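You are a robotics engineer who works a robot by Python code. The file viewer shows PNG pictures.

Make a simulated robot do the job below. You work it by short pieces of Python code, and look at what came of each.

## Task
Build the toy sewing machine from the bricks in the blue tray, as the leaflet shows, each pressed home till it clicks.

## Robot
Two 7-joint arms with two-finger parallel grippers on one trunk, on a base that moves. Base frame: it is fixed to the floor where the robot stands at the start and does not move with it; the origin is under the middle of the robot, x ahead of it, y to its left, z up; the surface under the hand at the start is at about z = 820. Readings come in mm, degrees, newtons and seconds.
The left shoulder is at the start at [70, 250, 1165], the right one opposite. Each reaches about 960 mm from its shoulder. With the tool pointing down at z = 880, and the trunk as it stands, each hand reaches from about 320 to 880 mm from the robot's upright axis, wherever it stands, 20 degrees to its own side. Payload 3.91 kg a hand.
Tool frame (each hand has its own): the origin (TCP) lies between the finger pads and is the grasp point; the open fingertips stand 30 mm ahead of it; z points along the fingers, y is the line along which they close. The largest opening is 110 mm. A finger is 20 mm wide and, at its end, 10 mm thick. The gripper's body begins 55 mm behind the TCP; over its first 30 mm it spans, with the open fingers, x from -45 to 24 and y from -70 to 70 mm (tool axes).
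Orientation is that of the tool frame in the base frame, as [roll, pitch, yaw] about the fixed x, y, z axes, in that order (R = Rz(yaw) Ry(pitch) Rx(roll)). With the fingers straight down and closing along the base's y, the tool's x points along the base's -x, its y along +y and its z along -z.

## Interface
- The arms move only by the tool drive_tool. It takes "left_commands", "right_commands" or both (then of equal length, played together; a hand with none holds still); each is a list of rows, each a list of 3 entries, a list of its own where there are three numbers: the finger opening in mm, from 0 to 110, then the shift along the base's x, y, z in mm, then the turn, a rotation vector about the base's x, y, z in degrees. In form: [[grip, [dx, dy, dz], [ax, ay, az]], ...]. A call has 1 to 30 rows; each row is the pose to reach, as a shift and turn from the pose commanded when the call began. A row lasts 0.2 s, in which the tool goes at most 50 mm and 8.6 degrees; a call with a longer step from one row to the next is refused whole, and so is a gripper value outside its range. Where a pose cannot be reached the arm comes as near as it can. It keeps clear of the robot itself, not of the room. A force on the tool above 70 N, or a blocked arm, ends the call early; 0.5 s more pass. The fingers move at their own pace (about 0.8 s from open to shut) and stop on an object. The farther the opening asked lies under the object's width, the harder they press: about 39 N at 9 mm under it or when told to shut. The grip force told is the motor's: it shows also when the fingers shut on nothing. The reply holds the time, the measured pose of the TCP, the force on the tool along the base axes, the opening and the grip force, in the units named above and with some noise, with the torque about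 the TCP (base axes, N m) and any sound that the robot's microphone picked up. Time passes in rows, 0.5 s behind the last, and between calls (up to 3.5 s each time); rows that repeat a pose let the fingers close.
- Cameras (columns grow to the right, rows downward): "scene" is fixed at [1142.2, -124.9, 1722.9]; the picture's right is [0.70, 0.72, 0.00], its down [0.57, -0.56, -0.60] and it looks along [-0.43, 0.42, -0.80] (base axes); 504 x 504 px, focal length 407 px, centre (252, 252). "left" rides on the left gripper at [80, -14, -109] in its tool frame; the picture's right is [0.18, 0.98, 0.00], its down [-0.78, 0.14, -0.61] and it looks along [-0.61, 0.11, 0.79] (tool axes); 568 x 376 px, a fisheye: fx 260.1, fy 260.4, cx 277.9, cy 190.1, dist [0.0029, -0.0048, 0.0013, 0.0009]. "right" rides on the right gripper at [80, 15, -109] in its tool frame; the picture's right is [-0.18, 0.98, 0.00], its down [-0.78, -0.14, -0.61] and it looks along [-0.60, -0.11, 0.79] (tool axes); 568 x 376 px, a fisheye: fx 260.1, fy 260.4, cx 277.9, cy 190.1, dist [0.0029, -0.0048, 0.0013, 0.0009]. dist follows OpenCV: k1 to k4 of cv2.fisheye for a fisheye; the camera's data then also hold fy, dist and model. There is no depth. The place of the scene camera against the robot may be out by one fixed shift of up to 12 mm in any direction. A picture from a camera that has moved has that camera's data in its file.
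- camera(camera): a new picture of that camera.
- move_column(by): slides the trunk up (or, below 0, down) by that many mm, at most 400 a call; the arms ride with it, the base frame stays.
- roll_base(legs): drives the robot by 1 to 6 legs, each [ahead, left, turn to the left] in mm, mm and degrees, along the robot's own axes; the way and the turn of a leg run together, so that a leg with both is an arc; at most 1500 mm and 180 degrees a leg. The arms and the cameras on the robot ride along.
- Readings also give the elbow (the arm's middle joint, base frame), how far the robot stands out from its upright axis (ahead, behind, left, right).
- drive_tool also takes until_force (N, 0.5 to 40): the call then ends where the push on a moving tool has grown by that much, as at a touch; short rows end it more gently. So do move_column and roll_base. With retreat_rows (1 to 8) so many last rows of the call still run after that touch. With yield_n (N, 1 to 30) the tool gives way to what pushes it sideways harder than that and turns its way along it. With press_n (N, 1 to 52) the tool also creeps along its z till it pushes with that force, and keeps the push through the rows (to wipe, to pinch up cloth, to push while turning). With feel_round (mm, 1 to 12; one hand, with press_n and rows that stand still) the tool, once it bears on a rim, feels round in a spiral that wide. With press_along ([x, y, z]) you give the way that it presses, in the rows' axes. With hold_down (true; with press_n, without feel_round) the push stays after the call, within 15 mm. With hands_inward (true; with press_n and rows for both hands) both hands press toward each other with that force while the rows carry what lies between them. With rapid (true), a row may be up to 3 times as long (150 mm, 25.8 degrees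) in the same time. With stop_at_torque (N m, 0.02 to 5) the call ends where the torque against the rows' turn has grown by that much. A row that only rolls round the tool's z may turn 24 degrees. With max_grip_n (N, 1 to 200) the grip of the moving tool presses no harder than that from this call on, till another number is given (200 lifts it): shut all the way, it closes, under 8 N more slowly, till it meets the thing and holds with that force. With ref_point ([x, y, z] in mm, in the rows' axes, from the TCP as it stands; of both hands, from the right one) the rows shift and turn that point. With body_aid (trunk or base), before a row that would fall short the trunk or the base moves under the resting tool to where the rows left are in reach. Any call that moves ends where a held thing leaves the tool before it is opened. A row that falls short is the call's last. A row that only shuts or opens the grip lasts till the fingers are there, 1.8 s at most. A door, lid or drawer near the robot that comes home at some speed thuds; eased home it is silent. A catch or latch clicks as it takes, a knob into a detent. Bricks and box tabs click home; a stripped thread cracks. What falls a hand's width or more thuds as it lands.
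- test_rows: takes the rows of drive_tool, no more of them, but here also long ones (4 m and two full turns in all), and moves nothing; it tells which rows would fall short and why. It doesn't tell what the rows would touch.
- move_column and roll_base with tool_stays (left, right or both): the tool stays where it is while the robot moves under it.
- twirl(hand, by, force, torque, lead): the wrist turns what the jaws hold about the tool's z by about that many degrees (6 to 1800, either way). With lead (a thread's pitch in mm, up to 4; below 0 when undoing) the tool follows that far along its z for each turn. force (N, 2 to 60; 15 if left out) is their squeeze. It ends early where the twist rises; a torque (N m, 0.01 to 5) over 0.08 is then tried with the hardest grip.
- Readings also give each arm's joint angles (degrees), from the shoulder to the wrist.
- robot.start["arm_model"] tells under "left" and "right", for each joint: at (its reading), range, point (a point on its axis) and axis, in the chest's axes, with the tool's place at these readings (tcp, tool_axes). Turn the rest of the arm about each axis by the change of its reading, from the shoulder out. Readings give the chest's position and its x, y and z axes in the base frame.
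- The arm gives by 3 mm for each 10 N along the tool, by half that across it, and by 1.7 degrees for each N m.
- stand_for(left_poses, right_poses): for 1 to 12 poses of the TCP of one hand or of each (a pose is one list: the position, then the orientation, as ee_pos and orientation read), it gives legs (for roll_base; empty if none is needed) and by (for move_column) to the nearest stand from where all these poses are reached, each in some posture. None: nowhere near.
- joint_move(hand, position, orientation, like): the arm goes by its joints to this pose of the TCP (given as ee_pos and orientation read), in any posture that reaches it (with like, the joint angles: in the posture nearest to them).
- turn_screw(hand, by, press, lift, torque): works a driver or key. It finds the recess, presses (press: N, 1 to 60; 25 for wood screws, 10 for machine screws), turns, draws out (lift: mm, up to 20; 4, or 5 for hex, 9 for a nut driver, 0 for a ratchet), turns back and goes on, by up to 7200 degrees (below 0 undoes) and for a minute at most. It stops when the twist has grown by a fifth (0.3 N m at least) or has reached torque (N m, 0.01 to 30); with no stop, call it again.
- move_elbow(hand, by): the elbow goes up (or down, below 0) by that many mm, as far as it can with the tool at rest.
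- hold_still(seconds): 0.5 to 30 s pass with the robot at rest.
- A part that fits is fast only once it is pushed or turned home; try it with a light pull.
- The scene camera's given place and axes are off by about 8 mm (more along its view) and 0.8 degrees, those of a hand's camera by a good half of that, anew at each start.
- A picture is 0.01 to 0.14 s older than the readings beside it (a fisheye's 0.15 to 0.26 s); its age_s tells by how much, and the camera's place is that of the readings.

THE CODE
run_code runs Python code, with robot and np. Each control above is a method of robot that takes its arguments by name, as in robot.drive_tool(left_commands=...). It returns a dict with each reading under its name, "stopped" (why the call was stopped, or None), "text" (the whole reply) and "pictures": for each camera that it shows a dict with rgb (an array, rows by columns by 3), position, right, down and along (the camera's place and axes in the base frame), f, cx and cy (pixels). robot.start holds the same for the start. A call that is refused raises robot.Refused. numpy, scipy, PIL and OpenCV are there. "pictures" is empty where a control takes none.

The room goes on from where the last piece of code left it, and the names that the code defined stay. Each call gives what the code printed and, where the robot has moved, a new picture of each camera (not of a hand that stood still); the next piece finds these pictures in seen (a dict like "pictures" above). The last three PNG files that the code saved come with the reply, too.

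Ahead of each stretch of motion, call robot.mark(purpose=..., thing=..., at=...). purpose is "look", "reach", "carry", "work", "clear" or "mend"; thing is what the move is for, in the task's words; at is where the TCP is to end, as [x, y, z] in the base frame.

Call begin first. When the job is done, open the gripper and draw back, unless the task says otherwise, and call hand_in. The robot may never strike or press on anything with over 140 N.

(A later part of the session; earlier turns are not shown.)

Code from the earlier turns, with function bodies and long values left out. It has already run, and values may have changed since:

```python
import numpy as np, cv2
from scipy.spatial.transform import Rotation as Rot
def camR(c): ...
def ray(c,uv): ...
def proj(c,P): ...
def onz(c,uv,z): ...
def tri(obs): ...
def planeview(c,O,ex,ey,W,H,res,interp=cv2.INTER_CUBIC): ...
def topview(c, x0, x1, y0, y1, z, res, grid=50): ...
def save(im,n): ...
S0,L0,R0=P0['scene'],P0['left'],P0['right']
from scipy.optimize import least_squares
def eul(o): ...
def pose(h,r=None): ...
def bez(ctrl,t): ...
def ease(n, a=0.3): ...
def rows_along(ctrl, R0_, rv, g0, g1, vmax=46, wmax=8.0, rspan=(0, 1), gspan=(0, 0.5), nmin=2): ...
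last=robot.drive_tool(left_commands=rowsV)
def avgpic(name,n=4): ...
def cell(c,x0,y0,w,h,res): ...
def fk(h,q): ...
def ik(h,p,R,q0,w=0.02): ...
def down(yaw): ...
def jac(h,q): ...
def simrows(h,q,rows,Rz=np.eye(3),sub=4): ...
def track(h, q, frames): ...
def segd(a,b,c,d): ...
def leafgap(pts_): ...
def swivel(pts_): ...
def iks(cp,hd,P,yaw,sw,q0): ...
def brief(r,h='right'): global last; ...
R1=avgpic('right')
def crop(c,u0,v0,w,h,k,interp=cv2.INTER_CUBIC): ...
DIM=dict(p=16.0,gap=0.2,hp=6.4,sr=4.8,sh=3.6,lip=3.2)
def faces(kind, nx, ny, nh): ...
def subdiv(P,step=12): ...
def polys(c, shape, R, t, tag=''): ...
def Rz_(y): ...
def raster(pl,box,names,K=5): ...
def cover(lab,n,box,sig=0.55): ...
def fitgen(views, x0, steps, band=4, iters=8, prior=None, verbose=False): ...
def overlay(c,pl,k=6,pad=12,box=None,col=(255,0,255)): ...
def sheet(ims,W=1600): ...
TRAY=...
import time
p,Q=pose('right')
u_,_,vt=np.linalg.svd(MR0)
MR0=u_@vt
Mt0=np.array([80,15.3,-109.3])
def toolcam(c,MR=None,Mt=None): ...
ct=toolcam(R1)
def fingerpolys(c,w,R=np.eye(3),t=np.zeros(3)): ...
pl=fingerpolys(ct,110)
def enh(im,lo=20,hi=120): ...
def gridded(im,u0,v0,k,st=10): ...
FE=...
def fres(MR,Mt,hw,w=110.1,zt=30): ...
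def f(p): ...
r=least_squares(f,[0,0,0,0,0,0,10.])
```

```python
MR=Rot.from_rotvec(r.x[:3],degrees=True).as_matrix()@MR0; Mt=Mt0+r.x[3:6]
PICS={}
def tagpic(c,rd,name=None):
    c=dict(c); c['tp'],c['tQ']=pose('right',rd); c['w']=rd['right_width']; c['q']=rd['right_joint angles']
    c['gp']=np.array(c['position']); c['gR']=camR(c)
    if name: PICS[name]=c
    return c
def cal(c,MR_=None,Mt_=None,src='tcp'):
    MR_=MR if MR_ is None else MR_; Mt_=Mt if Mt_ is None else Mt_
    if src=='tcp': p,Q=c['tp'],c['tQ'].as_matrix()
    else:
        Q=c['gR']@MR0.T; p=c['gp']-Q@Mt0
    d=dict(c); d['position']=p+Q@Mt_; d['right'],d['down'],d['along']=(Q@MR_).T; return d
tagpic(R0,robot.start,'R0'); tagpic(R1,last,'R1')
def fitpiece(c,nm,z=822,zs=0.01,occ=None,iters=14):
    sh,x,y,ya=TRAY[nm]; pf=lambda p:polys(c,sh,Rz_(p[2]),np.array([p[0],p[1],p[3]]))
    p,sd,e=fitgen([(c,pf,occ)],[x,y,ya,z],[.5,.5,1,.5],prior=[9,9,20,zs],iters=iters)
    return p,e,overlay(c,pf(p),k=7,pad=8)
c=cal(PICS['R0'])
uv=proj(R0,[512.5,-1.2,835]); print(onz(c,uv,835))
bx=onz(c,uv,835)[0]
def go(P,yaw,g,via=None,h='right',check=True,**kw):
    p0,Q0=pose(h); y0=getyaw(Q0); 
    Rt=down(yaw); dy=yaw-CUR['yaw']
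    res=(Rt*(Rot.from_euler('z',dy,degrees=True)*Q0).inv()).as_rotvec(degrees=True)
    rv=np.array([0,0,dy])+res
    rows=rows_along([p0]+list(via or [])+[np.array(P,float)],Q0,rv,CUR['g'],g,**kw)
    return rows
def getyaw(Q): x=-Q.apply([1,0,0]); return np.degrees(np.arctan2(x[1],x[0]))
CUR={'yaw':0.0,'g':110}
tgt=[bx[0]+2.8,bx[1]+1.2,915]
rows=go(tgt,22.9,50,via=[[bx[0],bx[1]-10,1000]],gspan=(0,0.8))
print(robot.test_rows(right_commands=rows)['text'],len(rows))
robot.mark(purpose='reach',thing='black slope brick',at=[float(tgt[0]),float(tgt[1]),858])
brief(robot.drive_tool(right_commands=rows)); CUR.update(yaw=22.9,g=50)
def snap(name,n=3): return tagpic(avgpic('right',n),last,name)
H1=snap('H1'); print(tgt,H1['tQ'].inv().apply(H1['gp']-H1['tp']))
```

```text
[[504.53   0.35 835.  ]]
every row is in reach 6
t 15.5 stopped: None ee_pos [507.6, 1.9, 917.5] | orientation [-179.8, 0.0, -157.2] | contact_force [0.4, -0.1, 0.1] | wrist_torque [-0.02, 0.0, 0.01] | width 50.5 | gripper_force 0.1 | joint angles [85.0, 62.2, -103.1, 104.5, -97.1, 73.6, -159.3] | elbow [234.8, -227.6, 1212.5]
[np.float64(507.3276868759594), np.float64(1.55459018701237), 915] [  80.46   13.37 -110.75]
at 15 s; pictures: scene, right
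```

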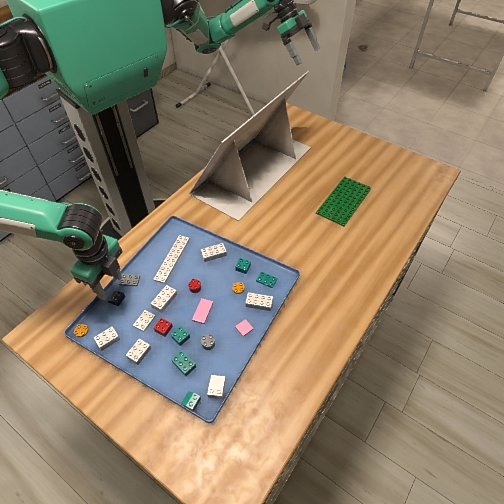

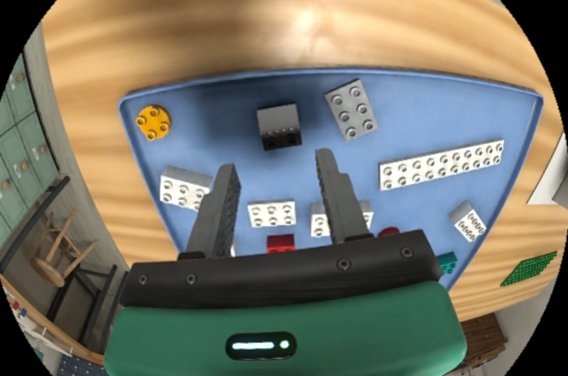

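```python
def occmask(c,w=None,grow=3):
    # fingers and gripper body in the picture
    w=c['w'] if w is None else w; ct=toolcam(c,MR,Mt); m=np.zeros(c['rgb'].shape[:2],np.uint8)
    for s_ in(1,-1):
        for (z0,z1,th) in((30,5,10),(12,-55,17)):
            P=np.array([[x,s_*(w/2+y),z] for x in(-10,10) for y in(0,th) for z in np.linspace(z0,z1,6)])
            cv2.fillConvexPoly(m,cv2.convexHull(np.round(proj(ct,P)).astype(np.int32)),1)
    cv2.fillPoly(m,[np.array([[100,300],[128,260],[280,250],[420,230],[445,220],[480,375],[90,375]])],1)
    m=cv2.dilate(m,np.ones((2*grow+1,2*grow+1),np.uint8)) if grow else m
    yy,xx=np.mgrid[:376,:568]; m[np.hypot(xx-284,yy-188)>283]=1
    return m>0
def corners(sh):
    a=sh[1]*8;b=sh[2]*8;h=sh[3]*6.4*(0.6 if sh[0]=='slope' else 1); return np.array([[a,b,h],[-a,b,h],[-a,-b,h],[a,-b,h]])
# bring the piece list to the corrected camera
c=cal(PICS['R0'])
for nm,(sh,x,y,ya) in list(TRAY.items()):
    q=onz(c,proj(R0,[x,y,830]),830)[0]; TRAY[nm]=(sh,q[0],q[1],ya)
TRAY['long']=TRAY['long'][:3]+(117.4,)
OBS=[]
def observe(vn,names,show=True):
    c=cal(PICS[vn]); occ=occmask(c); ims=[]
    for nm in names:
        p,e,im=fitpiece(c,nm,z=ZT,zs=2,occ=occ,iters=20); ims.append(im); print(vn,nm,p,'%.1f'%e)
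        OBS.append((vn,nm,proj(c,corners(TRAY[nm][0])@Rz_(p[2]).T+[p[0],p[1],p[3]])))
    return ims
ZT=822; ims=[]
for vn,ns in(('R0',['black','gplate','long','wplate','w3a','w3b','w4a','gold2']),('R1',['black','gplate','long','w4b','w3a','w3b','w4a','gold2']),('H1',['black','gplate','long','wplate','w4a','gold2'])):
    ims=observe(vn,ns)
save(sheet(ims),'a.png')
```

```text
R0 black [505.17   0.79  22.49 819.14] 3.8
R0 gplate [479.65  56.77  40.83 821.12] 4.0
R0 long [500.36 180.27 117.28 820.5 ] 4.4
R0 wplate [605.39  15.1  108.23 821.6 ] 4.4
R0 w3a [664.86 -41.39 105.48 823.5 ] 4.9
R0 w3b [586.48 -75.59  83.76 822.07] 5.0
R0 w4a [567.3  270.36  66.23 822.52] 5.5
R0 gold2 [ 523.41 -109.22   37.68  816.88] 5.6
R1 black [506.     1.86  22.72 820.15] 3.8
R1 gplate [480.71  57.95  40.79 819.08] 4.8
R1 long [500.71 179.92 117.23 821.58] 4.8
R1 w4b [592.29  86.1  105.15 822.26] 5.3
R1 w3a [663.03 -40.88 105.79 826.08] 4.3
R1 w3b [586.7  -75.05  83.96 822.04] 4.6
R1 w4a [569.13 272.66  65.86 820.15] 6.3
R1 gold2 [ 523.57 -108.37   36.78  817.45] 5.8
H1 black [505.97   3.73  22.96 816.17] 3.3
H1 gplate [478.47  59.46  40.96 820.34] 6.2
H1 long [498.9  182.27 117.23 821.06] 6.0
H1 wplate [602.99  17.18 108.09 822.51] 5.8
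H1 w4a [574.33 272.82  64.67 817.31] 15.2
H1 gold2 [ 522.46 -107.73   36.93  817.47] 7.4
at 15 s; pictures: a.png
```

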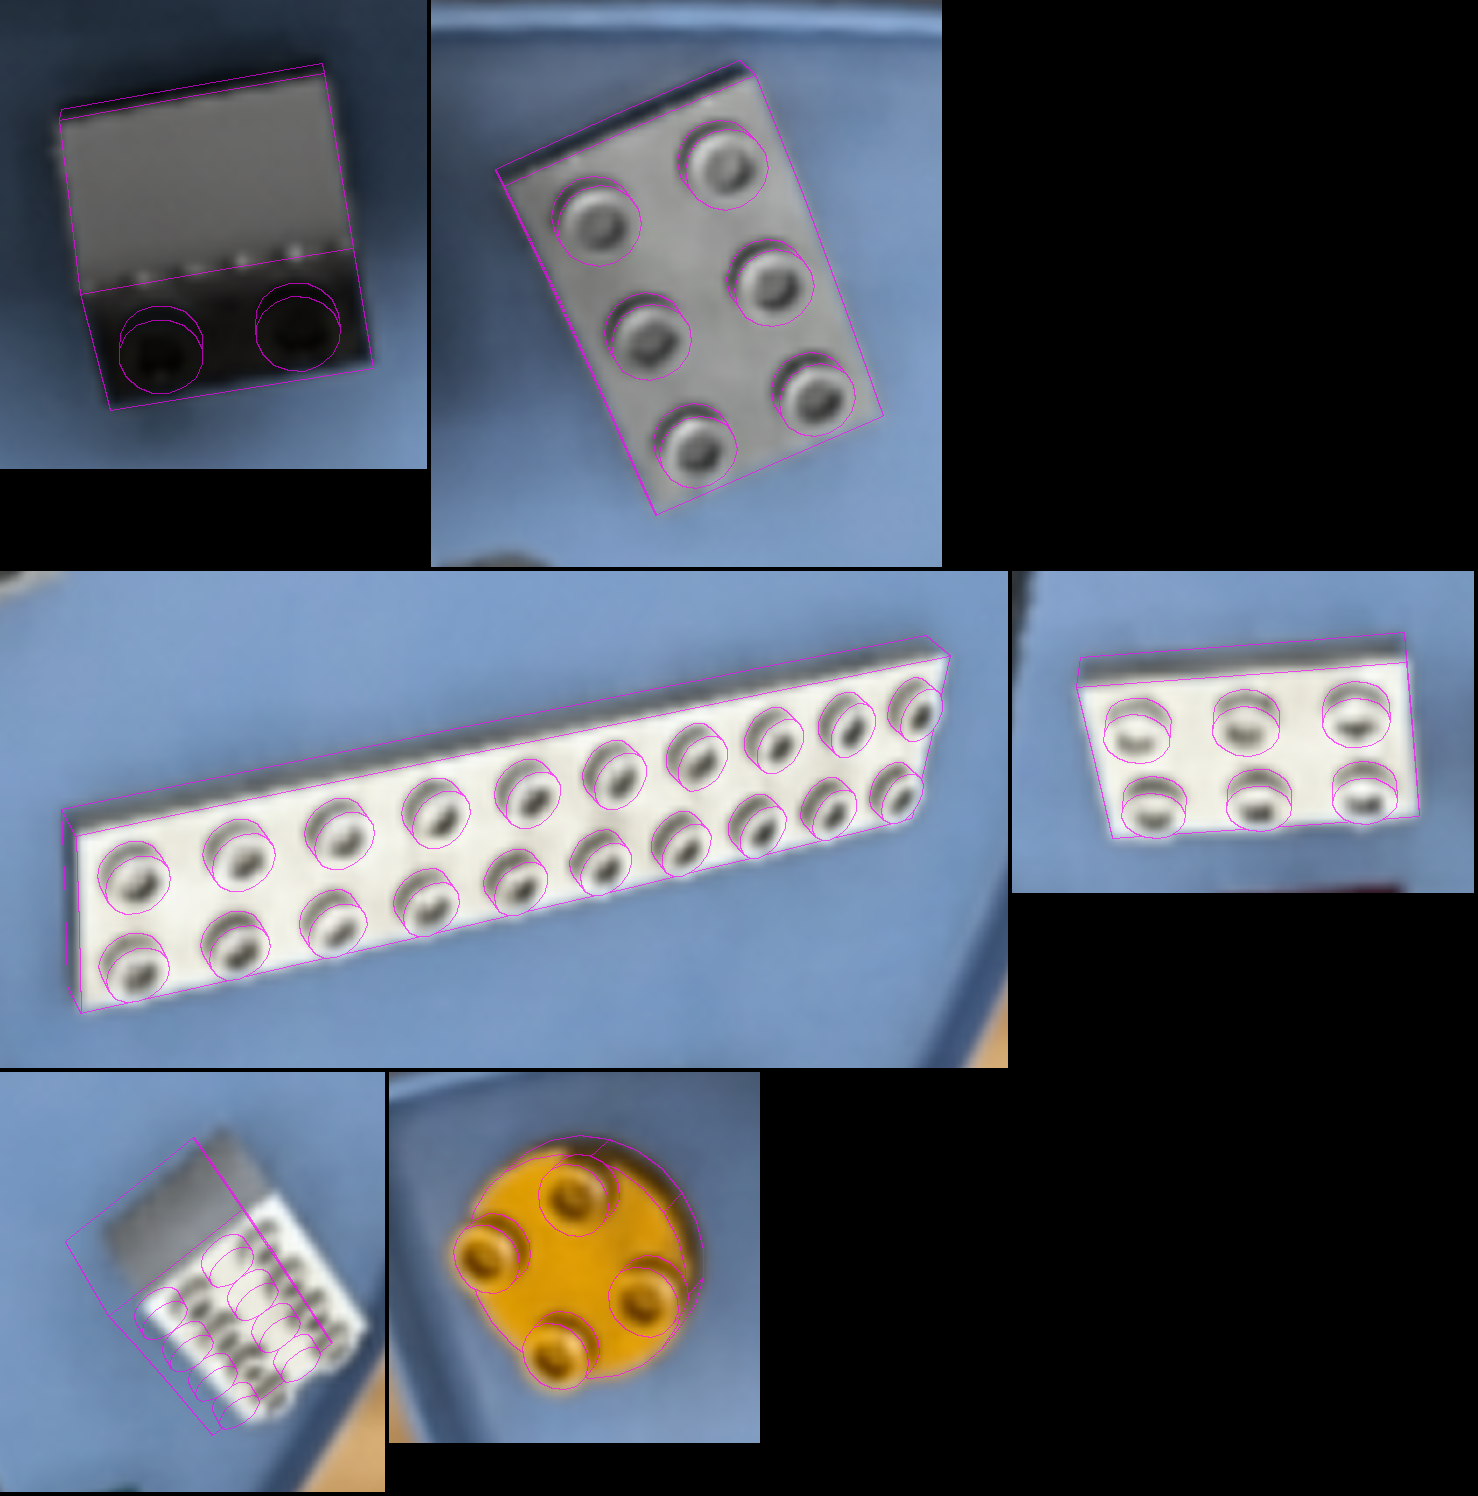

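```python
OBS=[o for o in OBS if not(o[0]=='H1' and o[1]=='w4a')]
def ba(src,viewsig=None,fing=True):
    nms=sorted(set(o[1] for o in OBS)); vns=sorted(set(o[0] for o in OBS))
    x0=np.r_[Rot.from_matrix(MR@MR0.T).as_rotvec(degrees=True),Mt-Mt0,9.66,ZT,np.ravel([TRAY[n][1:] for n in nms]),np.zeros(6*len(vns))]
    def f(x):
        MR_=Rot.from_rotvec(x[:3],degrees=True).as_matrix()@MR0; Mt_=Mt0+x[3:6]; out=[]; cs={}
        E=x[8+3*len(nms):].reshape(-1,6)
        for v,e in zip(vns,E):
            c=cal(PICS[v],MR_,Mt_,src); Rm=Rot.from_rotvec(e[3:],degrees=True).as_matrix()
            c['position']=c['position']+e[:3]; c['right'],c['down'],c['along']=(Rm@camR(c)).T; cs[v]=c
        for v,n,uv in OBS:
            p=x[8+3*nms.index(n):][:3]; out.append((proj(cs[v],corners(TRAY[n][0])@Rz_(p[2]).T+[p[0],p[1],x[7]])-uv).ravel()/0.3)
        return np.r_[np.concatenate(out),fres(MR_,Mt_,x[6])/0.6*fing,x[:3]/0.5,x[3:6]/6,(x[6]-10)/2,(E/np.array([viewsig[0]]*3+[viewsig[1]]*3)).ravel()]
    r=least_squares(f,x0,loss='soft_l1'); sd=np.sqrt(np.diag(np.linalg.inv(r.jac.T@r.jac)))
    print(src,'cost %.1f'%r.cost,'mount',r.x[:7],'z',r.x[7:8],'sd',sd[:8]); E=r.x[8+3*len(nms):].reshape(-1,6)
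    for v,e in zip(vns,E): print('   ',v,e)
    return r.x,nms
for src in('tcp','cam'):
    x,nms=ba(src,(1.0,0.1))
# stud size
c=cal(PICS['H1'])
for nm in('gplate','long'):
    sh,x_,y_,ya=TRAY[nm]; p,e,_=fitpiece(c,nm,z=821,zs=2)
    def pf(q):
        old=dict(DIM); DIM.update(sh=q[4],sr=q[5],hp=q[6],gap=q[7]); o=polys(c,sh,Rz_(q[2]),np.array([q[0],q[1],q[3]])); DIM.update(old); return o
    print(nm,fitgen([(c,pf,None)],np.r_[p,3.6,4.8,6.4,0.2],[.5,.5,1,.5,.5,.3,.5,.3],iters=25))
```

```text
tcp cost 25.4 mount [-0.07 -0.21  0.18  8.92  1.83  1.89  9.62] z [820.17] sd [0.1  0.18 0.31 0.42 0.7  0.54 0.17 1.01]
    H1 [ 0.28 -1.29 -0.2  -0.01 -0.02 -0.03]
    R0 [ 0.21  0.95 -0.14 -0.    0.02 -0.01]
    R1 [-0.54  0.1   0.36 -0.01  0.    0.04]
cam cost 25.6 mount [-0.09 -0.22  0.23  8.91  1.89  1.88  9.62] z [821.39] sd [0.1  0.18 0.31 0.43 0.7  0.54 0.17 1.11]
    H1 [ 0.14  0.19 -0.57  0.04  0.01 -0.03]
    R0 [-0.31  0.33 -0.34 -0.02  0.06 -0.02]
    R1 [ 0.16 -0.58  1.41 -0.03 -0.05  0.05]
gplate (array([478.54,  59.71,  40.96, 819.96,   4.73,   4.6 ,   5.48,   0.27]), array([0.05, 0.06, 0.07, 0.27, 0.12, 0.02, 0.22, 0.04]), np.float64(6.323148673655207))
long (array([499.23, 182.82, 117.22, 820.82,   4.39,   4.53,   5.77,  -0.05]), array([0.02, 0.04, 0.01, 0.09, 0.03, 0.01, 0.08, 0.02]), np.float64(5.649203965601057))
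at 15 s; pictures: none, as the robot has not moved
```

```python
MR=Rot.from_rotvec(x[:3],degrees=True).as_matrix()@MR0; Mt=Mt0+x[3:6]; DIM.update(sh=4.5,sr=4.65); ZT=820.6
c=cal(H1); p,e,im=fitpiece(c,'black',z=ZT,occ=occmask(c)); print(p,e)
def rowsrel(ctrl,rv,g0,g1,off=np.zeros(3),rv0=np.zeros(3),**kw):
    rows=rows_along(ctrl,None,rv,g0,g1,**kw); out=[]
    for g,d,a in rows:
        out.append([g,[float(v) for v in np.array(d)+off],[float(v) for v in (Rot.from_rotvec(a,degrees=True)*Rot.from_rotvec(rv0,degrees=True)).as_rotvec(degrees=True)]])
    return out
p0,Q0=pose('right')
G=np.r_[p[:2]+1.5*Rz_(p[2])[:2,0],ZT+6.5+30]
rv=(down(p[2])*Q0.inv()).as_rotvec(degrees=True); print(G,G-p0,rv)
rows=rowsrel([p0,np.r_[G[:2],p0[2]-15],G],rv,50,50,vmax=22)
rows+=[rows[-1],[20,rows[-1][1],rows[-1][2]]]
robot.mark(purpose='reach',thing='black slope brick',at=[float(v) for v in G])
brief(robot.drive_tool(right_commands=rows)); CUR.update(yaw=p[2],g=20)
G1=snap('G1')
```

```text
[503.87   2.99  22.74 820.59] 3.556258088032473
[505.25   3.57 857.1 ] [ -2.35   1.67 -60.4 ] [ 0.18  0.08 -0.06]
t 17.1 stopped: None ee_pos [504.4, 3.7, 854.9] | orientation [179.5, -0.2, -157.2] | contact_force [0.5, -0.7, 0.3] | wrist_torque [-0.01, -0.02, 0.03] | width 30.6 | gripper_force 39.2 | joint angles [78.8, 60.0, -104.5, 101.0, -100.5, 67.5, -159.1] | elbow [244.2, -218.9, 1190.2]
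at 17 s; pictures: scene, right
```

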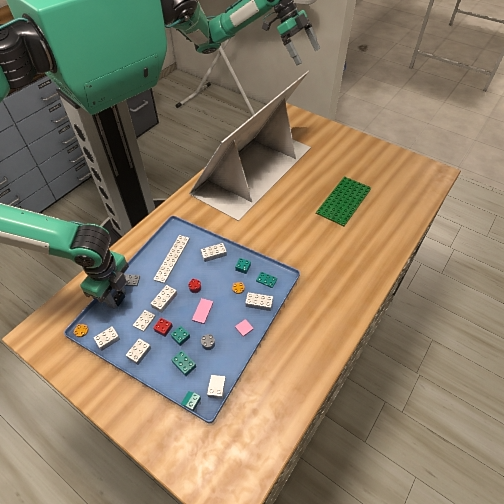

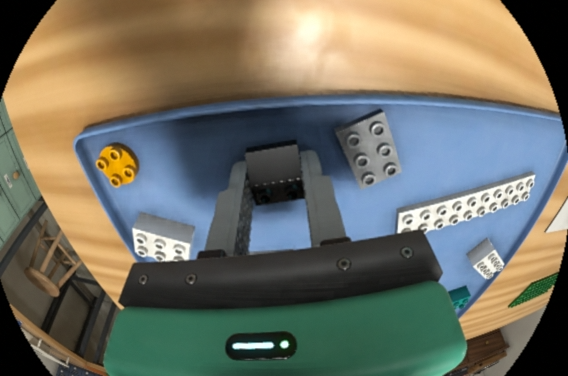

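```python
ZT=820.6
ims=observe('G1',['gplate','long','gold2'])
FLIP=np.diag([-1.,1,-1])   # tool axes -> upright axes (x away from the camera, z up)
def inhand_pf(c,sh):
    ct=toolcam(c,MR,Mt)
    def pf(q):
        R=FLIP@Rot.from_euler('xyz',[q[4],q[5],q[2]],degrees=True).as_matrix() if len(q)>4 else FLIP@Rz_(q[2])
        return polys(ct,sh,R,FLIP@np.array([q[0],q[1],q[3]]))
    return pf
def nearfingers(c,grow=1):
    # side faces of the fingers only (what can hide a held piece)
    w=c['w']; ct=toolcam(c,MR,Mt); m=np.zeros(c['rgb'].shape[:2],np.uint8)
    for s_ in(1,-1):
        for (z0,z1,th) in((30,5,10),(12,-55,17)):
            P=np.array([[x,s_*(w/2+0.5+y),z] for x in(-10,10) for y in(0,th) for z in np.linspace(z0,z1,6)])
            cv2.fillConvexPoly(m,cv2.convexHull(np.round(proj(ct,P)).astype(np.int32)),1)
    return m>0
pf=inhand_pf(G1,TRAY['black'][0])
for zs in(0.01,3):
    q,sd,e=fitgen([(G1,pf,occmask(G1,grow=0))],[-1,0,0,-34.3],[.4,.4,1,.4],prior=[5,5,5,zs],iters=20); print(q,sd,e)
    ims.append(overlay(G1,pf(q)+fingerpolys(toolcam(G1,MR,Mt),31.6)[1::2],k=8,box=(220,130,110,90)))
save(sheet(ims),'a.png')
for src in('tcp','cam'): x,nms=ba(src,(1.0,0.1))
```

```text
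G1 gplate [478.67  59.55  40.62 820.07] 10.3
G1 long [499.31 182.48 117.12 820.81] 6.2
G1 gold2 [ 522.83 -108.22   36.99  818.18] 9.2
[ -0.29  -0.52   0.41 -34.3 ] [0.02 0.04 0.1  0.01] 2.9074120342619927
[  3.47  -0.9    0.05 -40.1 ] [0.07 0.04 0.09 0.09] 2.6219695906933898
tcp cost 31.0 mount [-0.04 -0.18  0.21  8.86  1.94  1.87  9.62] z [819.88] sd [0.09 0.15 0.3  0.38 0.65 0.52 0.17 0.87]
    G1 [-0.07 -1.01 -0.48 -0.03 -0.    0.03]
    H1 [ 0.27 -0.72 -0.15 -0.01 -0.02 -0.05]
    R0 [ 0.25  1.48  0.08  0.    0.01 -0.02]
    R1 [-0.49  0.53  0.58  0.01  0.    0.04]
cam cost 32.3 mount [-0.12 -0.19  0.17  8.9   1.7   1.81  9.61] z [820.9] sd [0.09 0.16 0.3  0.38 0.65 0.53 0.17 0.91]
    G1 [ 0.54 -0.78  0.16  0.09  0.01 -0.09]
    H1 [-0.19  0.6  -0.75  0.01  0.01 -0.01]
    R0 [-0.41  0.54 -0.39 -0.04  0.06  0.01]
    R1 [ 0.1  -0.4   1.36 -0.05 -0.04  0.08]
at 17 s; pictures: none, as the robot has not moved
```

```python
G1e=dict(G1); G1e['rgb']=(255*(G1['rgb']/255.)**0.55).astype(np.uint8)
ims=[crop(G1e,220,130,100,90,8)]
for qq in([-0.29,-0.52,0.41,-34.3],[3.47,-0.9,0.05,-40.1]):
    ims.append(overlay(G1e,pf(qq),k=8,box=(220,130,100,90)))
ims.append(overlay(G1e,fingerpolys(toolcam(G1,MR,Mt),30.6),k=8,box=(220,130,100,90)))
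save(sheet(ims,1620),'a.png')
```

```text
at 17 s; pictures: a.png
```

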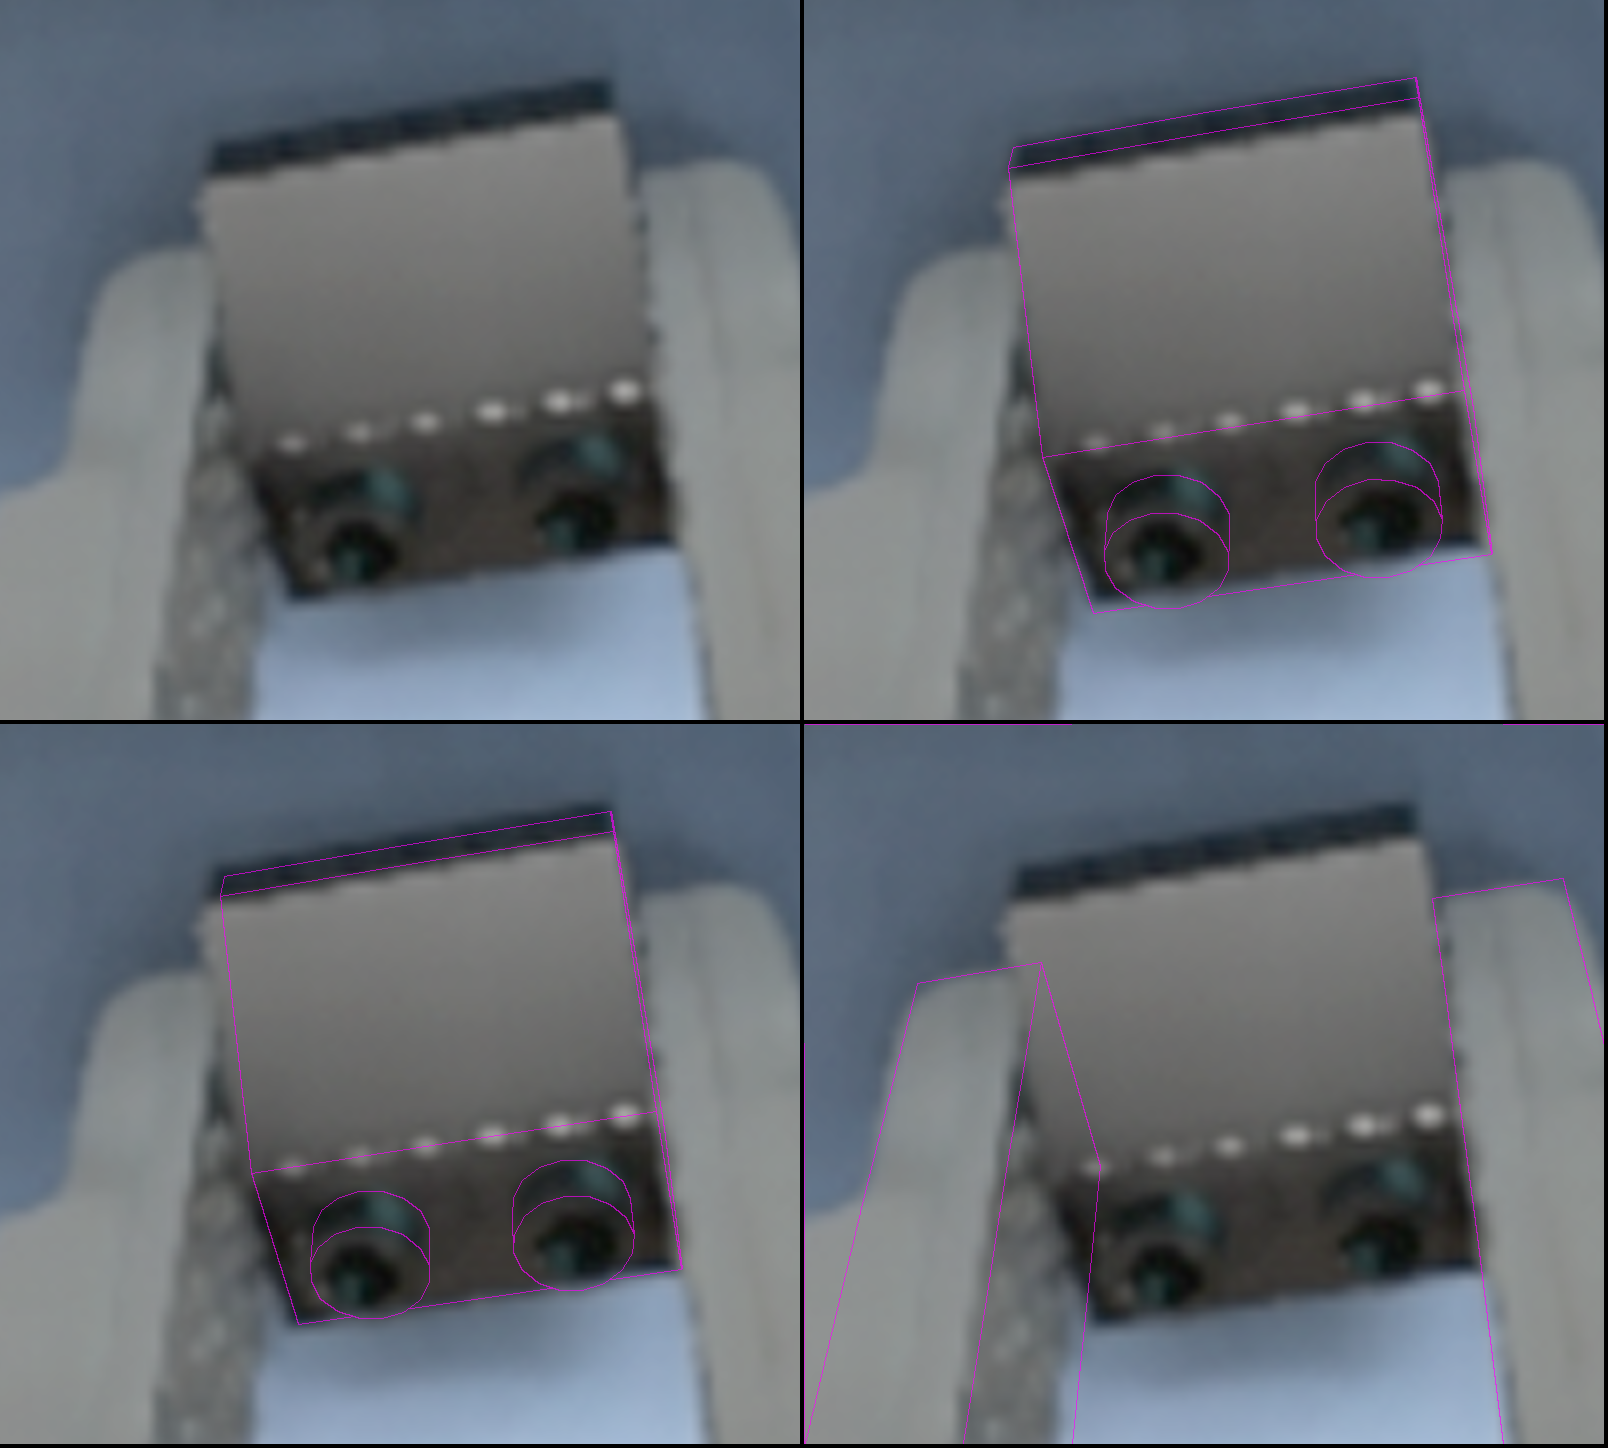

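```python
def lin(c,g=2.2):
    d=dict(c); d['rgb']=255*(c['rgb']/255.)**g; return d
for g in(1.0,1.6,2.2):
    out=[]
    for vn,nm in(('H1','black'),('H1','gplate'),('H1','long'),('H1','wplate'),('H1','gold2'),('G1','gplate'),('G1','long'),('G1','gold2'),('R0','w3b'),('R0','black')):
        c=cal(PICS[vn]); cl=lin(c,g); sh,x_,y_,ya=TRAY[nm]; DIM['lip']=6.0
        pf=lambda p:polys(c,sh,Rz_(p[2]),np.array([p[0],p[1],p[3]]))
        p,sd,e=fitgen([(cl,pf,occmask(c))],[x_,y_+2,ya,820.5],[.5,.5,1,.5],prior=[9,9,20,5],iters=20); out.append('%s/%s %.1f (%.1f)'%(vn,nm,p[3],e))
    print(g,'; '.join(out))
for g in(1.0,2.2):
    def pf(q):
        old=dict(DIM); DIM.update(lip=q[4],hp=q[5]); o=inhand_pf(G1,TRAY['black'][0])(q[:4]); DIM.update(old); return o
    print(g,fitgen([(lin(G1,g),pf,occmask(G1,grow=0))],[-.3,0,0,-34.3,5.5,6.4],[.4,.4,1,.4,.5,.15],prior=[5,5,5,0.01,3,1],iters=20))
```

```text
1.0 H1/black 811.6 (3.7); H1/gplate 819.3 (6.2); H1/long 819.9 (5.8); H1/wplate 821.1 (5.5); H1/gold2 818.3 (7.4); G1/gplate 819.9 (10.2); G1/long 820.9 (6.2); G1/gold2 818.9 (9.3); R0/w3b 824.7 (5.1); R0/black 816.6 (3.8)
1.6 H1/black 817.3 (2.3); H1/gplate 819.2 (6.5); H1/long 819.8 (7.2); H1/wplate 819.7 (7.0); H1/gold2 819.5 (6.5); G1/gplate 820.0 (10.0); G1/long 820.8 (7.3); G1/gold2 820.1 (7.8); R0/w3b 822.2 (6.0); R0/black 817.0 (3.2)
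2.2 H1/black 817.1 (1.9); H1/gplate 819.5 (6.2); H1/long 819.5 (7.9); H1/wplate 819.3 (7.5); H1/gold2 819.4 (5.6); G1/gplate 820.0 (8.7); G1/long 820.7 (7.8); G1/gold2 819.9 (6.8); R0/w3b 821.7 (6.4); R0/black 818.5 (2.5)
1.0 (array([ -0.58,  -0.45,   0.35, -34.3 ,   6.24,   6.04]), array([0.03, 0.03, 0.05, 0.01, 0.06, 0.02]), np.float64(2.387014956531782))
2.2 (array([ -1.25,  -0.3 ,   0.47, -34.3 ,   7.92,   6.4 ]), array([0.09, 0.05, 0.09, 0.01, 0.16, 0.04]), np.float64(1.3227731988671074))
at 17 s; pictures: none, as the robot has not moved
```

```python
DIM.update(lip=6.4); ZT=819.9
def fitpiece(c,nm,z=None,zs=0.01,occ=None,iters=16,x0=None):
    sh,x,y,ya=TRAY[nm]
    if x0 is not None: x,y,ya=x0
    z=ZT if z is None else z
    pf=lambda p:polys(c,sh,Rz_(p[2]),np.array([p[0],p[1],p[3]]))
    p,sd,e=fitgen([(lin(c),pf,occ)],[x,y,ya,z],[.5,.5,1,.5],prior=[9,9,20,zs],iters=iters)
    return p,e,overlay(c,pf(p),k=7,pad=8)
for n in nms: TRAY[n]=(TRAY[n][0],)+tuple(x[8+3*nms.index(n):][:3])
# scene camera: fit the pieces in the start picture, then correct its pose on those known from the hand camera
SC0={'black':(517,0,22),'gplate':(491,55,41),'long':(510,178,117),'w4b':(604,85,105),'w4a':(583,270,66),'w3a':(679,-42,105),'w3b':(600,-78,84),'wplate':(617,13,108),'gold2':(535,-111,37),
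'w4c':(780,251,36),'t2a':(672,298,25),'t2b':(716,51,2),'t3':(775,15,0),'tplate':(745,312,18),'red':(668,35,16),'rround':(631,164,24),'ground':(776,87,30),'gold1':(711,242,30),'pink4':(697,133,118),'pink2':(802,175,-5),'wslope':(866,33,-48),'tslope':(852,-27,17)}
SF={}; ims=[]
for n,x0 in SC0.items():
    p,e,im=fitpiece(S0,n,z=824,x0=x0,iters=25); SF[n]=p; ims.append(im)
TRAY['base']=(('box',12,6,0.5),706,694,102)
p,e,im=fitpiece(S0,'base',z=820,iters=25); SF['base']=p; ims.append(im); print(p)
save(sheet(ims),'a.png')
def sccal(v):
    c=dict(S0); c['position']=S0['position']+v[:3]; c['right'],c['down'],c['along']=(Rot.from_rotvec(v[3:],degrees=True).as_matrix()@camR(S0)).T; return c
def f(v):
    c=sccal(v); return np.r_[np.concatenate([(proj(c,[TRAY[n][1],TRAY[n][2],ZT+10])-proj(S0,np.r_[SF[n][:2],834]))/0.25 for n in nms]),v[:3]/10,v[3:]/0.7]
r=least_squares(f,np.zeros(6)); print(r.x,np.abs(r.fun).max()); SV=r.x; SCc=sccal(SV)
for n,p in SF.items():
    q=onz(SCc,proj(S0,np.r_[p[:2],p[3]+10]),(ZT if n!='base' else ZT-3)+10)[0]; print(n,q[:2],'%.1f'%p[2],np.round(TRAY[n][1:],1))
    if n not in nms: TRAY[n]=(TRAY[n][0],q[0],q[1],p[2])
```

```text
[703.42 695.85 101.71 820.  ]
[-10.5    1.74  -8.97   0.24   0.34   0.27] 1.0498397117554177
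black [503.65   0.99] 23.8 [504.1   1.5  23. ]
gplate [478.18  57.38] 41.2 [478.3  57.6  40.9]
long [499.05 181.14] 116.8 [498.8 180.9 117.4]
w4b [591.37  87.05] 104.3 [591.3  87.  105.3]
w4a [566.42 272.83] 66.3 [566.4 272.6  66.2]
w3a [665.69 -40.3 ] 105.1 [665.7 -40.4 105.7]
w3b [586.02 -75.1 ] 83.8 [586.3 -75.1  84. ]
wplate [604.76  16.05] 108.0 [604.7  15.9 108.3]
gold2 [ 521.52 -108.23] 37.3 [ 521.4 -108.4   37.2]
w4c [763.83 253.37] 34.8 [763.9 250.6  35. ]
t2a [655.16 299.67] 24.2 [653.7 297.4  25. ]
t2b [700.82  53.89] 2.5 [699.1  51.7   2. ]
t3 [760.02  17.65] 1.5 [761.1  15.6   0. ]
tplate [727.28 316.9 ] 18.7 [725.1 309.6  18. ]
red [653.78  37.5 ] 17.9 [649.9  35.9  16. ]
rround [615.67 166.56] 22.2 [616.7 164.5  25. ]
ground [759.11  90.51] 30.6 [760.7  87.5  30. ]
gold1 [694.96 245.7 ] 55.2 [694.4 241.5  30. ]
pink4 [683.28 136.54] 118.3 [681.6 133.6 118. ]
pink2 [788.32 178.57] -6.1 [790.5 174.5  -5. ]
wslope [850.81  37.52] -50.4 [849.9  33.3 -48. ]
tslope [836.22 -24.18] 17.1 [838.4 -25.7  17. ]
base [683.59 699.41] 101.7 [706 694 102]
at 17 s; pictures: a.png
```

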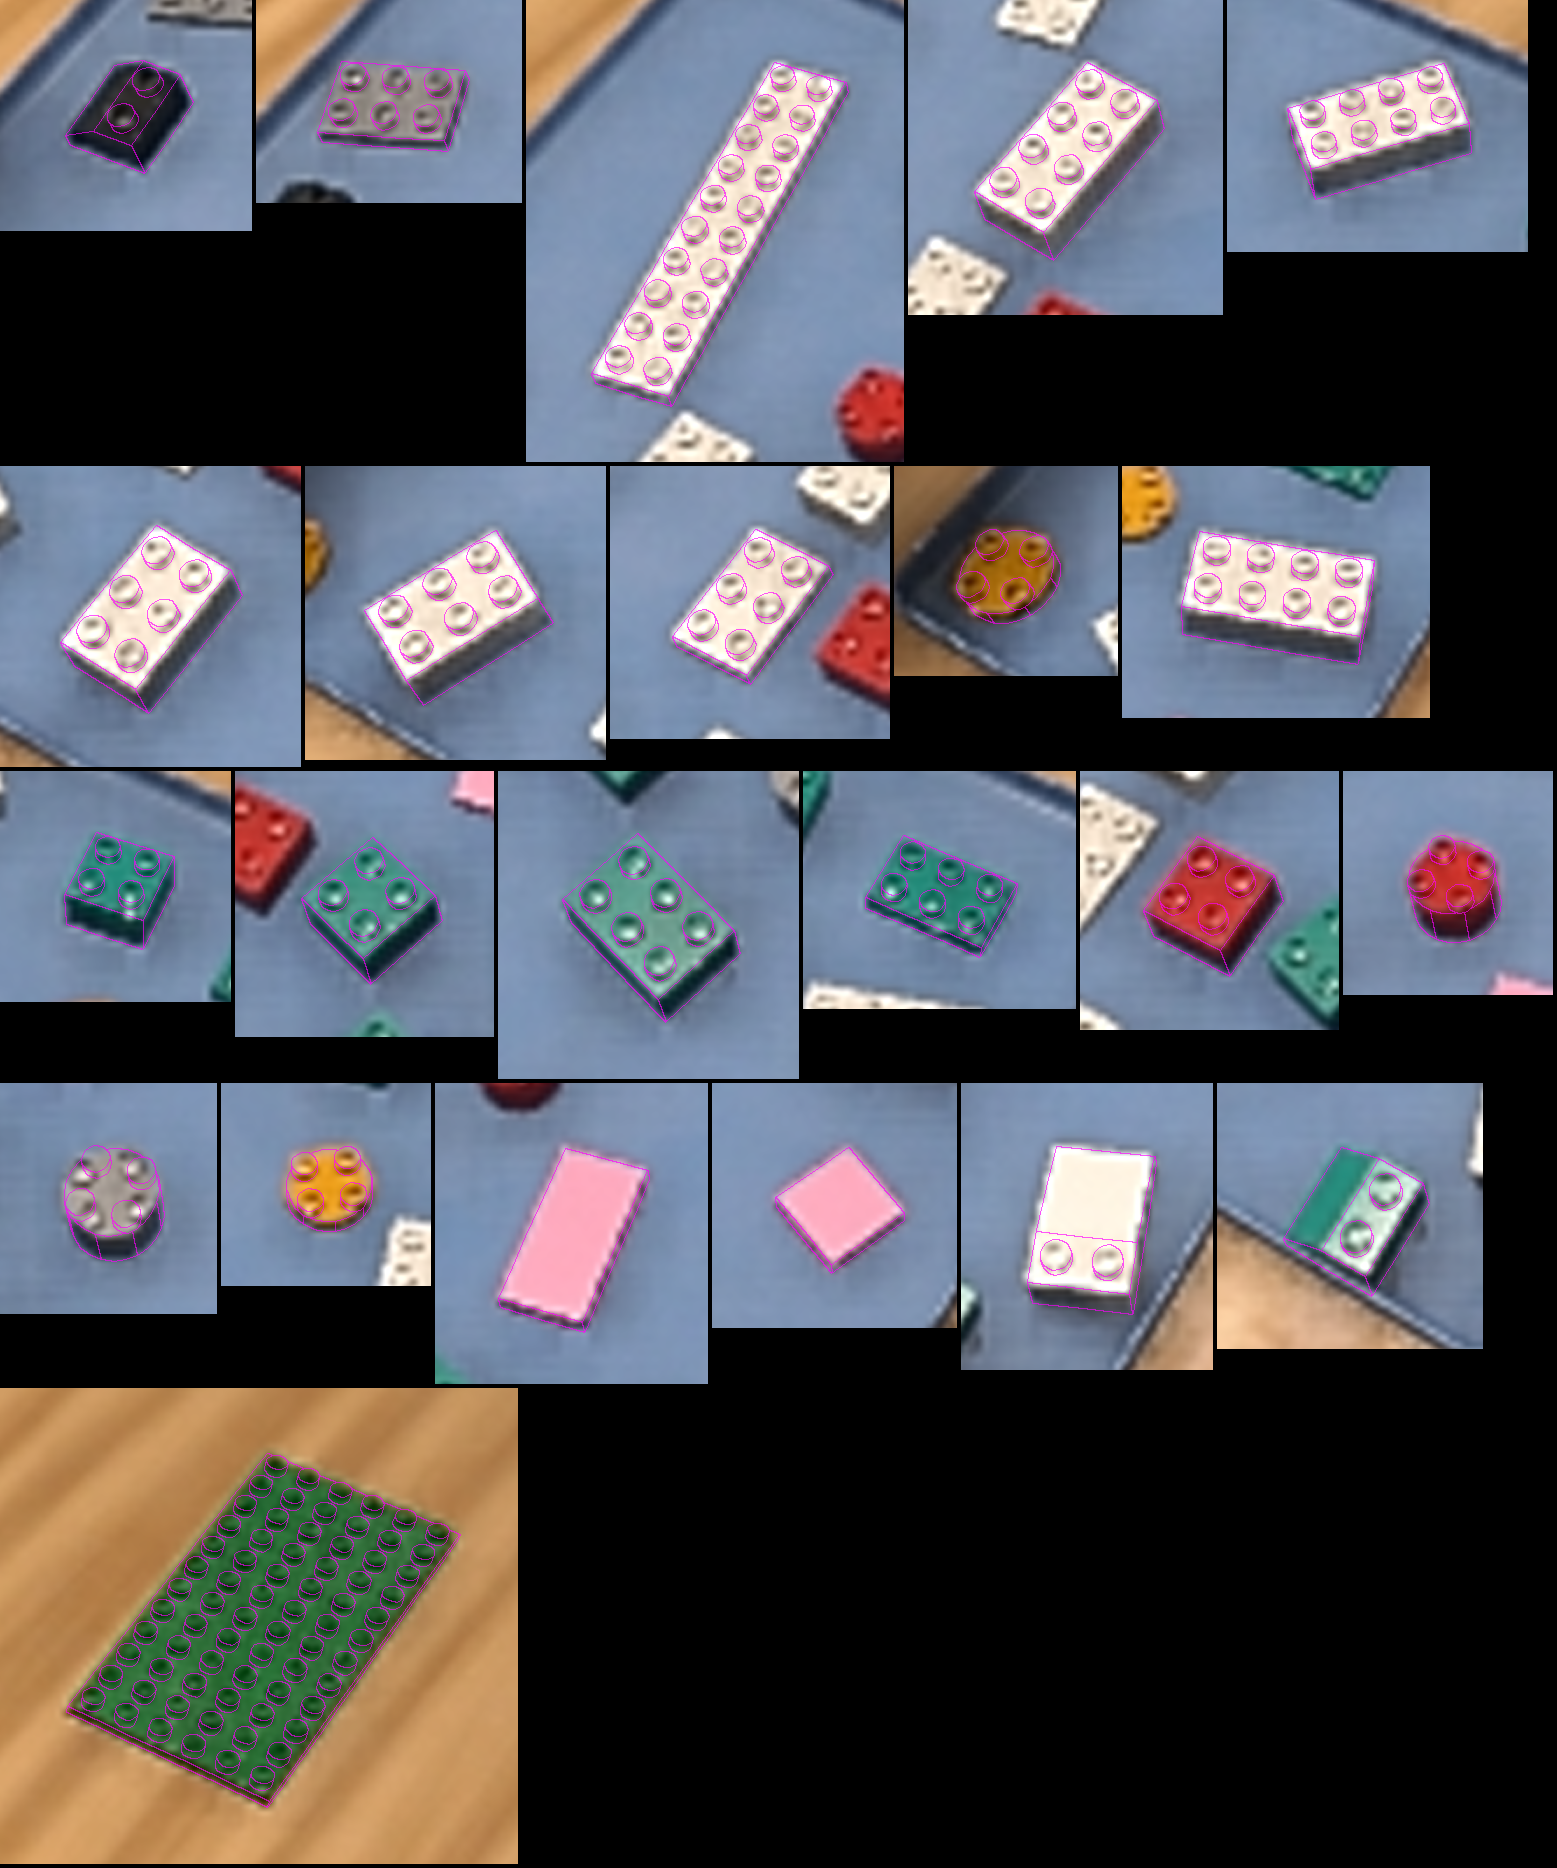

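```python
TRAY['ground']=TRAY['ground'][:3]+(55.,)
PL=np.array([683.6,699.4,-78.3,820.0])   # plate: middle x,y, yaw of the column axis, z of its top face
def slot(c0,c1,r0,r1,lev,PL_=None):
    P=PL if PL_ is None else PL_
    l=np.array([((c0+c1)/2-5.5)*16,(2.5-(r0+r1)/2)*16,0]); return np.r_[P[:2],P[3]+lev*6.4]+Rz_(P[2])@l
tg=slot(9,10,4,5,0); B=np.r_[last['robot x, y, heading'][:2],0]
pre=B+Rz_(-47)@(tg-B); pre[2]=905; print(tg,pre)
p0,Q0=pose('right')
rows=go(pre,11.7-47,20,via=[p0+[0,0,70],[pre[0]-60,pre[1]-10,915]],rspan=(0.2,1))
print(len(rows),robot.test_rows(right_commands=rows)['text'])
robot.mark(purpose='carry',thing='black slope brick',at=[float(tg[0]),float(tg[1]),855.0])
brief(robot.drive_tool(right_commands=rows))
if last['stopped'] is None and last['right_width']>28:
    H2=snap('H2')
    brief(robot.roll_base(legs=[[0,0,47]])); CUR['yaw']=getyaw(pose('right')[1])
    print(last['robot x, y, heading'],last['left_ee_pos'],last['left_elbow'])
    H3=snap('H3'); save(H2['rgb'],'a.png')
```

```text
[665.24 630.24 820.  ] [636.43  34.69 905.  ]
13 every row is in reach
t 20.2 stopped: None ee_pos [636.6, 34.4, 905.9] | orientation [-179.5, 0.2, 145.0] | contact_force [-0.5, 0.0, 0.2] | wrist_torque [0.02, 0.02, -0.04] | width 30.6 | gripper_force 39.2 | joint angles [82.8, 44.4, -99.8, 78.2, -92.5, 74.7, -110.4] | elbow [326.5, -148.2, 1196.0]
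t 22.5 stopped: None ee_pos [669.2, 627.7, 905.5] | orientation [-179.6, -0.1, -168.6] | contact_force [1.1, 0.2, 0.4] | wrist_torque [-0.06, 0.02, -0.01] | width 30.6 | gripper_force 39.3 | joint angles [82.8, 44.4, -99.7, 77.9, -92.1, 74.8, -110.8] | elbow [590.8, 276.6, 1198.1]
[-34.6, 366.1, 46.2] [-265.1, 993.5, 1050.7] [-477.8, 626.4, 985.0]
at 23 s; pictures: scene, right, left, a.png
```

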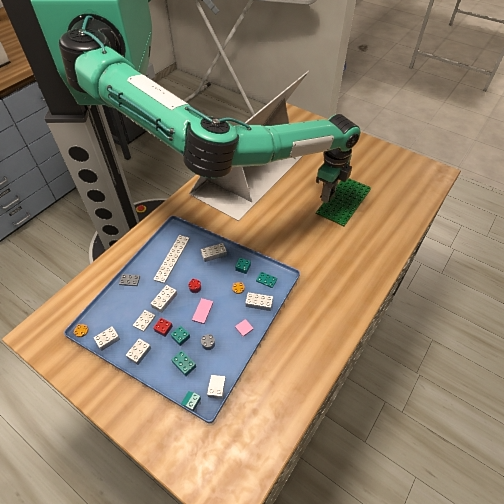

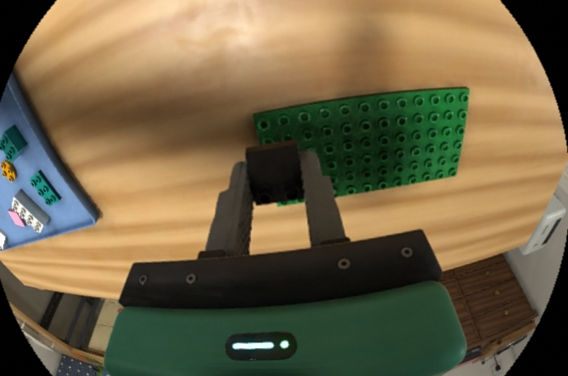

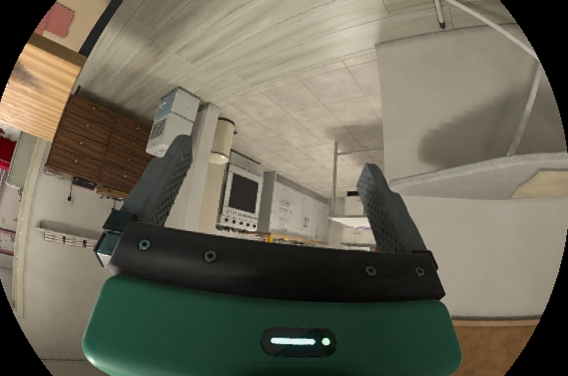

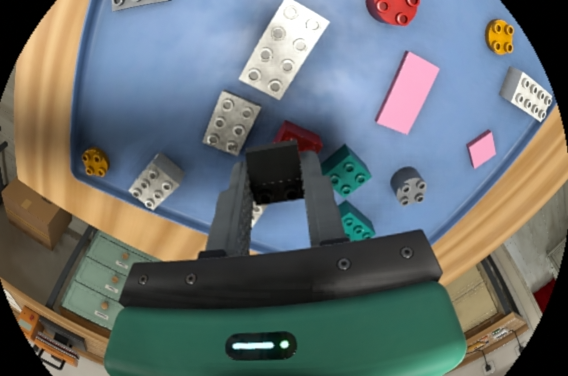

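```python
OBS=[]
def observe(vn,names):
    c=cal(PICS[vn]); occ=occmask(c); ims=[]
    if vn=='H2': occ[140:210,240:310]=True
    for nm in names:
        p,e,im=fitpiece(c,nm,zs=3,occ=occ,iters=20); ims.append(im); print(vn,nm,p,'%.1f'%e,end=' | ')
        OBS.append((vn,nm,proj(c,corners(TRAY[nm][0])@Rz_(p[2]).T+[p[0],p[1],p[3]])))
    print(); return ims
for vn,ns in(('R0',['black','gplate','long','wplate','w3a','w3b','w4a','gold2','rround']),('R1',['black','gplate','long','w4b','w3a','w3b','w4a','gold2','rround']),('H1',['black','gplate','long','wplate','gold2']),('G1',['gplate','long','gold2']),('H2',['w4b','wplate','pink4','gold1','gold2','w3b','ground','pink2','w4c'])):
    ims=observe(vn,ns)
save(sheet(ims),'a.png')
for src in('cam','tcp'): x,nms=ba(src,(1.0,0.1))
```

```text
R0 black [503.92   0.49  22.77 819.85] 2.5 | R0 gplate [478.82  57.09  40.94 818.87] 4.8 | R0 long [499.41 180.57 117.24 819.36] 6.1 | R0 wplate [605.45  15.39 108.   818.8 ] 5.9 | R0 w3a [665.74 -41.47 105.7  819.98] 5.5 | R0 w3b [585.95 -75.79  83.81 820.53] 6.4 | R0 w4a [566.64 271.21  66.09 820.53] 6.0 | R0 gold2 [ 523.74 -109.74   36.64  813.61] 3.5 | R0 rround [616.56 165.76  22.73 819.6 ] 3.0 | 
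R1 black [504.95   1.78  22.86 818.45] 3.6 | R1 gplate [479.49  57.78  40.75 818.83] 6.2 | R1 long [500.2  181.32 117.17 818.69] 7.0 | R1 w4b [591.4   86.13 105.15 821.15] 6.9 | R1 w3a [664.53 -40.77 105.83 821.61] 5.9 | R1 w3b [587.36 -75.29  84.11 817.95] 6.4 | R1 w4a [567.6  271.86  66.08 819.71] 8.1 | R1 gold2 [ 523.52 -108.74   37.3   814.58] 4.7 | R1 rround [617.03 165.85  22.43 819.55] 4.1 | 
H1 black [504.56   3.24  23.3  817.08] 1.9 | H1 gplate [478.1   59.35  40.76 819.46] 6.2 | H1 long [498.87 182.73 117.26 819.51] 7.9 | H1 wplate [604.01  17.18 108.14 820.23] 7.5 | H1 gold2 [ 520.8  -106.88   36.83  819.91] 5.6 | 
G1 gplate [478.73  59.65  40.72 819.98] 8.7 | G1 long [499.49 182.75 117.12 820.62] 7.8 | G1 gold2 [ 521.71 -107.2    37.    819.72] 6.7 | 
H2 w4b [590.92  85.84 104.88 820.04] 16.1 | H2 wplate [603.63  14.58 108.44 820.42] 6.0 | H2 pink4 [682.87 134.98 118.92 819.54] 2.5 | H2 gold1 [695.85 245.31  56.16 818.21] 6.4 | H2 gold2 [ 520.77 -107.94   36.81  822.86] 2.9 | H2 w3b [585.24 -77.    83.37 820.87] 8.8 | H2 ground [760.47  88.28  58.98 818.54] 3.6 | H2 pink2 [789.15 177.21  -5.66 819.07] 3.0 | H2 w4c [764.39 251.95  35.08 819.13] 12.1 | 
cam cost 27.9 mount [-0.22 -0.14  0.15  8.84  1.47  1.62  9.6 ] z [820.78] sd [0.08 0.12 0.29 0.33 0.61 0.52 0.17 0.81]
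    G1 [ 0.23 -0.87  0.04  0.06  0.   -0.09]
    H1 [-0.22  0.29 -0.49  0.02  0.03  0.02]
    H2 [ 1.47  1.84 -0.75  0.12 -0.07  0.06]
    R0 [-0.89  0.18  0.1  -0.08  0.06 -0.05]
    R1 [-0.18 -0.91  2.08 -0.08 -0.03  0.04]
tcp cost 26.1 mount [-0.14 -0.14  0.19  8.83  1.7   1.71  9.61] z [819.61] sd [0.08 0.12 0.28 0.33 0.59 0.51 0.17 0.81]
    G1 [-0.22 -1.08 -0.73 -0.07 -0.01  0.05]
    H1 [ 0.39 -1.03 -0.02 -0.01  0.   -0.  ]
    H2 [ 0.58  1.02 -0.64  0.2  -0.1  -0.  ]
    R0 [-0.07  1.04  0.44 -0.03  0.01 -0.06]
    R1 [-0.71  0.02  1.12 -0.02  0.    0.01]
at 23 s; pictures: none, as the robot has not moved
```

```python
MR=Rot.from_rotvec(x[:3],degrees=True).as_matrix()@MR0; Mt=Mt0+x[3:6]; ZT=x[7]
for n in nms: TRAY[n]=(TRAY[n][0],)+tuple(x[8+3*nms.index(n):][:3])
BUILT=[]   # (name, shape, c0,c1,r0,r1, level, yaw in plate frame)
BH=0.5
def asm_polys(c,q,items=None,held=None):
    # q: x,y,yaw,z(top of plate)[,tilt x,tilt y]
    R=Rz_(q[2]) if len(q)<6 else Rz_(q[2])@Rot.from_rotvec([q[4],q[5],0],degrees=True).as_matrix(); t=np.array([q[0],q[1],q[3]])
    out=polys(c,('box',12,6,BH),R,t-R[:,2]*BH*6.4,'B')
    its=[]
    for nm,sh,c0,c1,r0,r1,lev,ya in (BUILT if items is None else items):
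        l=np.array([((c0+c1)/2-5.5)*16,(2.5-(r0+r1)/2)*16,lev*6.4]); its.append((lev,-np.linalg.norm((t+R@l-c['position'])[:2]),nm,sh,t+R@l,R@Rz_(ya)))
    for lev,d,nm,sh,tt,RR in sorted(its,key=lambda a:a[:2]): out+=polys(c,sh,RR,tt,nm+'_')
    return out
def heldmask(c,sh,q,grow=3):
    m=np.zeros(c['rgb'].shape[:2],np.uint8)
    for uv,_ in inhand_pf(c,sh)(q): cv2.fillPoly(m,[np.round(uv).astype(np.int32)],1)
    return cv2.dilate(m,np.ones((2*grow+1,2*grow+1),np.uint8))>0
c=cal(H3); occ=occmask(c)|heldmask(c,TRAY['black'][0],[-1,0,0,-35])
t0=time.time()
q,sd,e=fitgen([(lin(c,1.5),lambda q:asm_polys(c,q),occ)],PL,[.7,.7,.5,.7],prior=[9,9,5,5],iters=25,verbose=False); print(q,sd,e,time.time()-t0)
ce=lin(c,0.7); ce['rgb']=ce['rgb'].astype(np.uint8)
save(overlay(ce,asm_polys(c,q),k=7,pad=6),'a.png'); save(crop(ce,245,80,230,135,7),'b.png')
```

```text
[683.21 696.31 -77.1  821.45] [0.05 0.05 0.02 0.07] 6.124093935439241 2.6905527114868164
at 23 s; pictures: a.png, b.png
```

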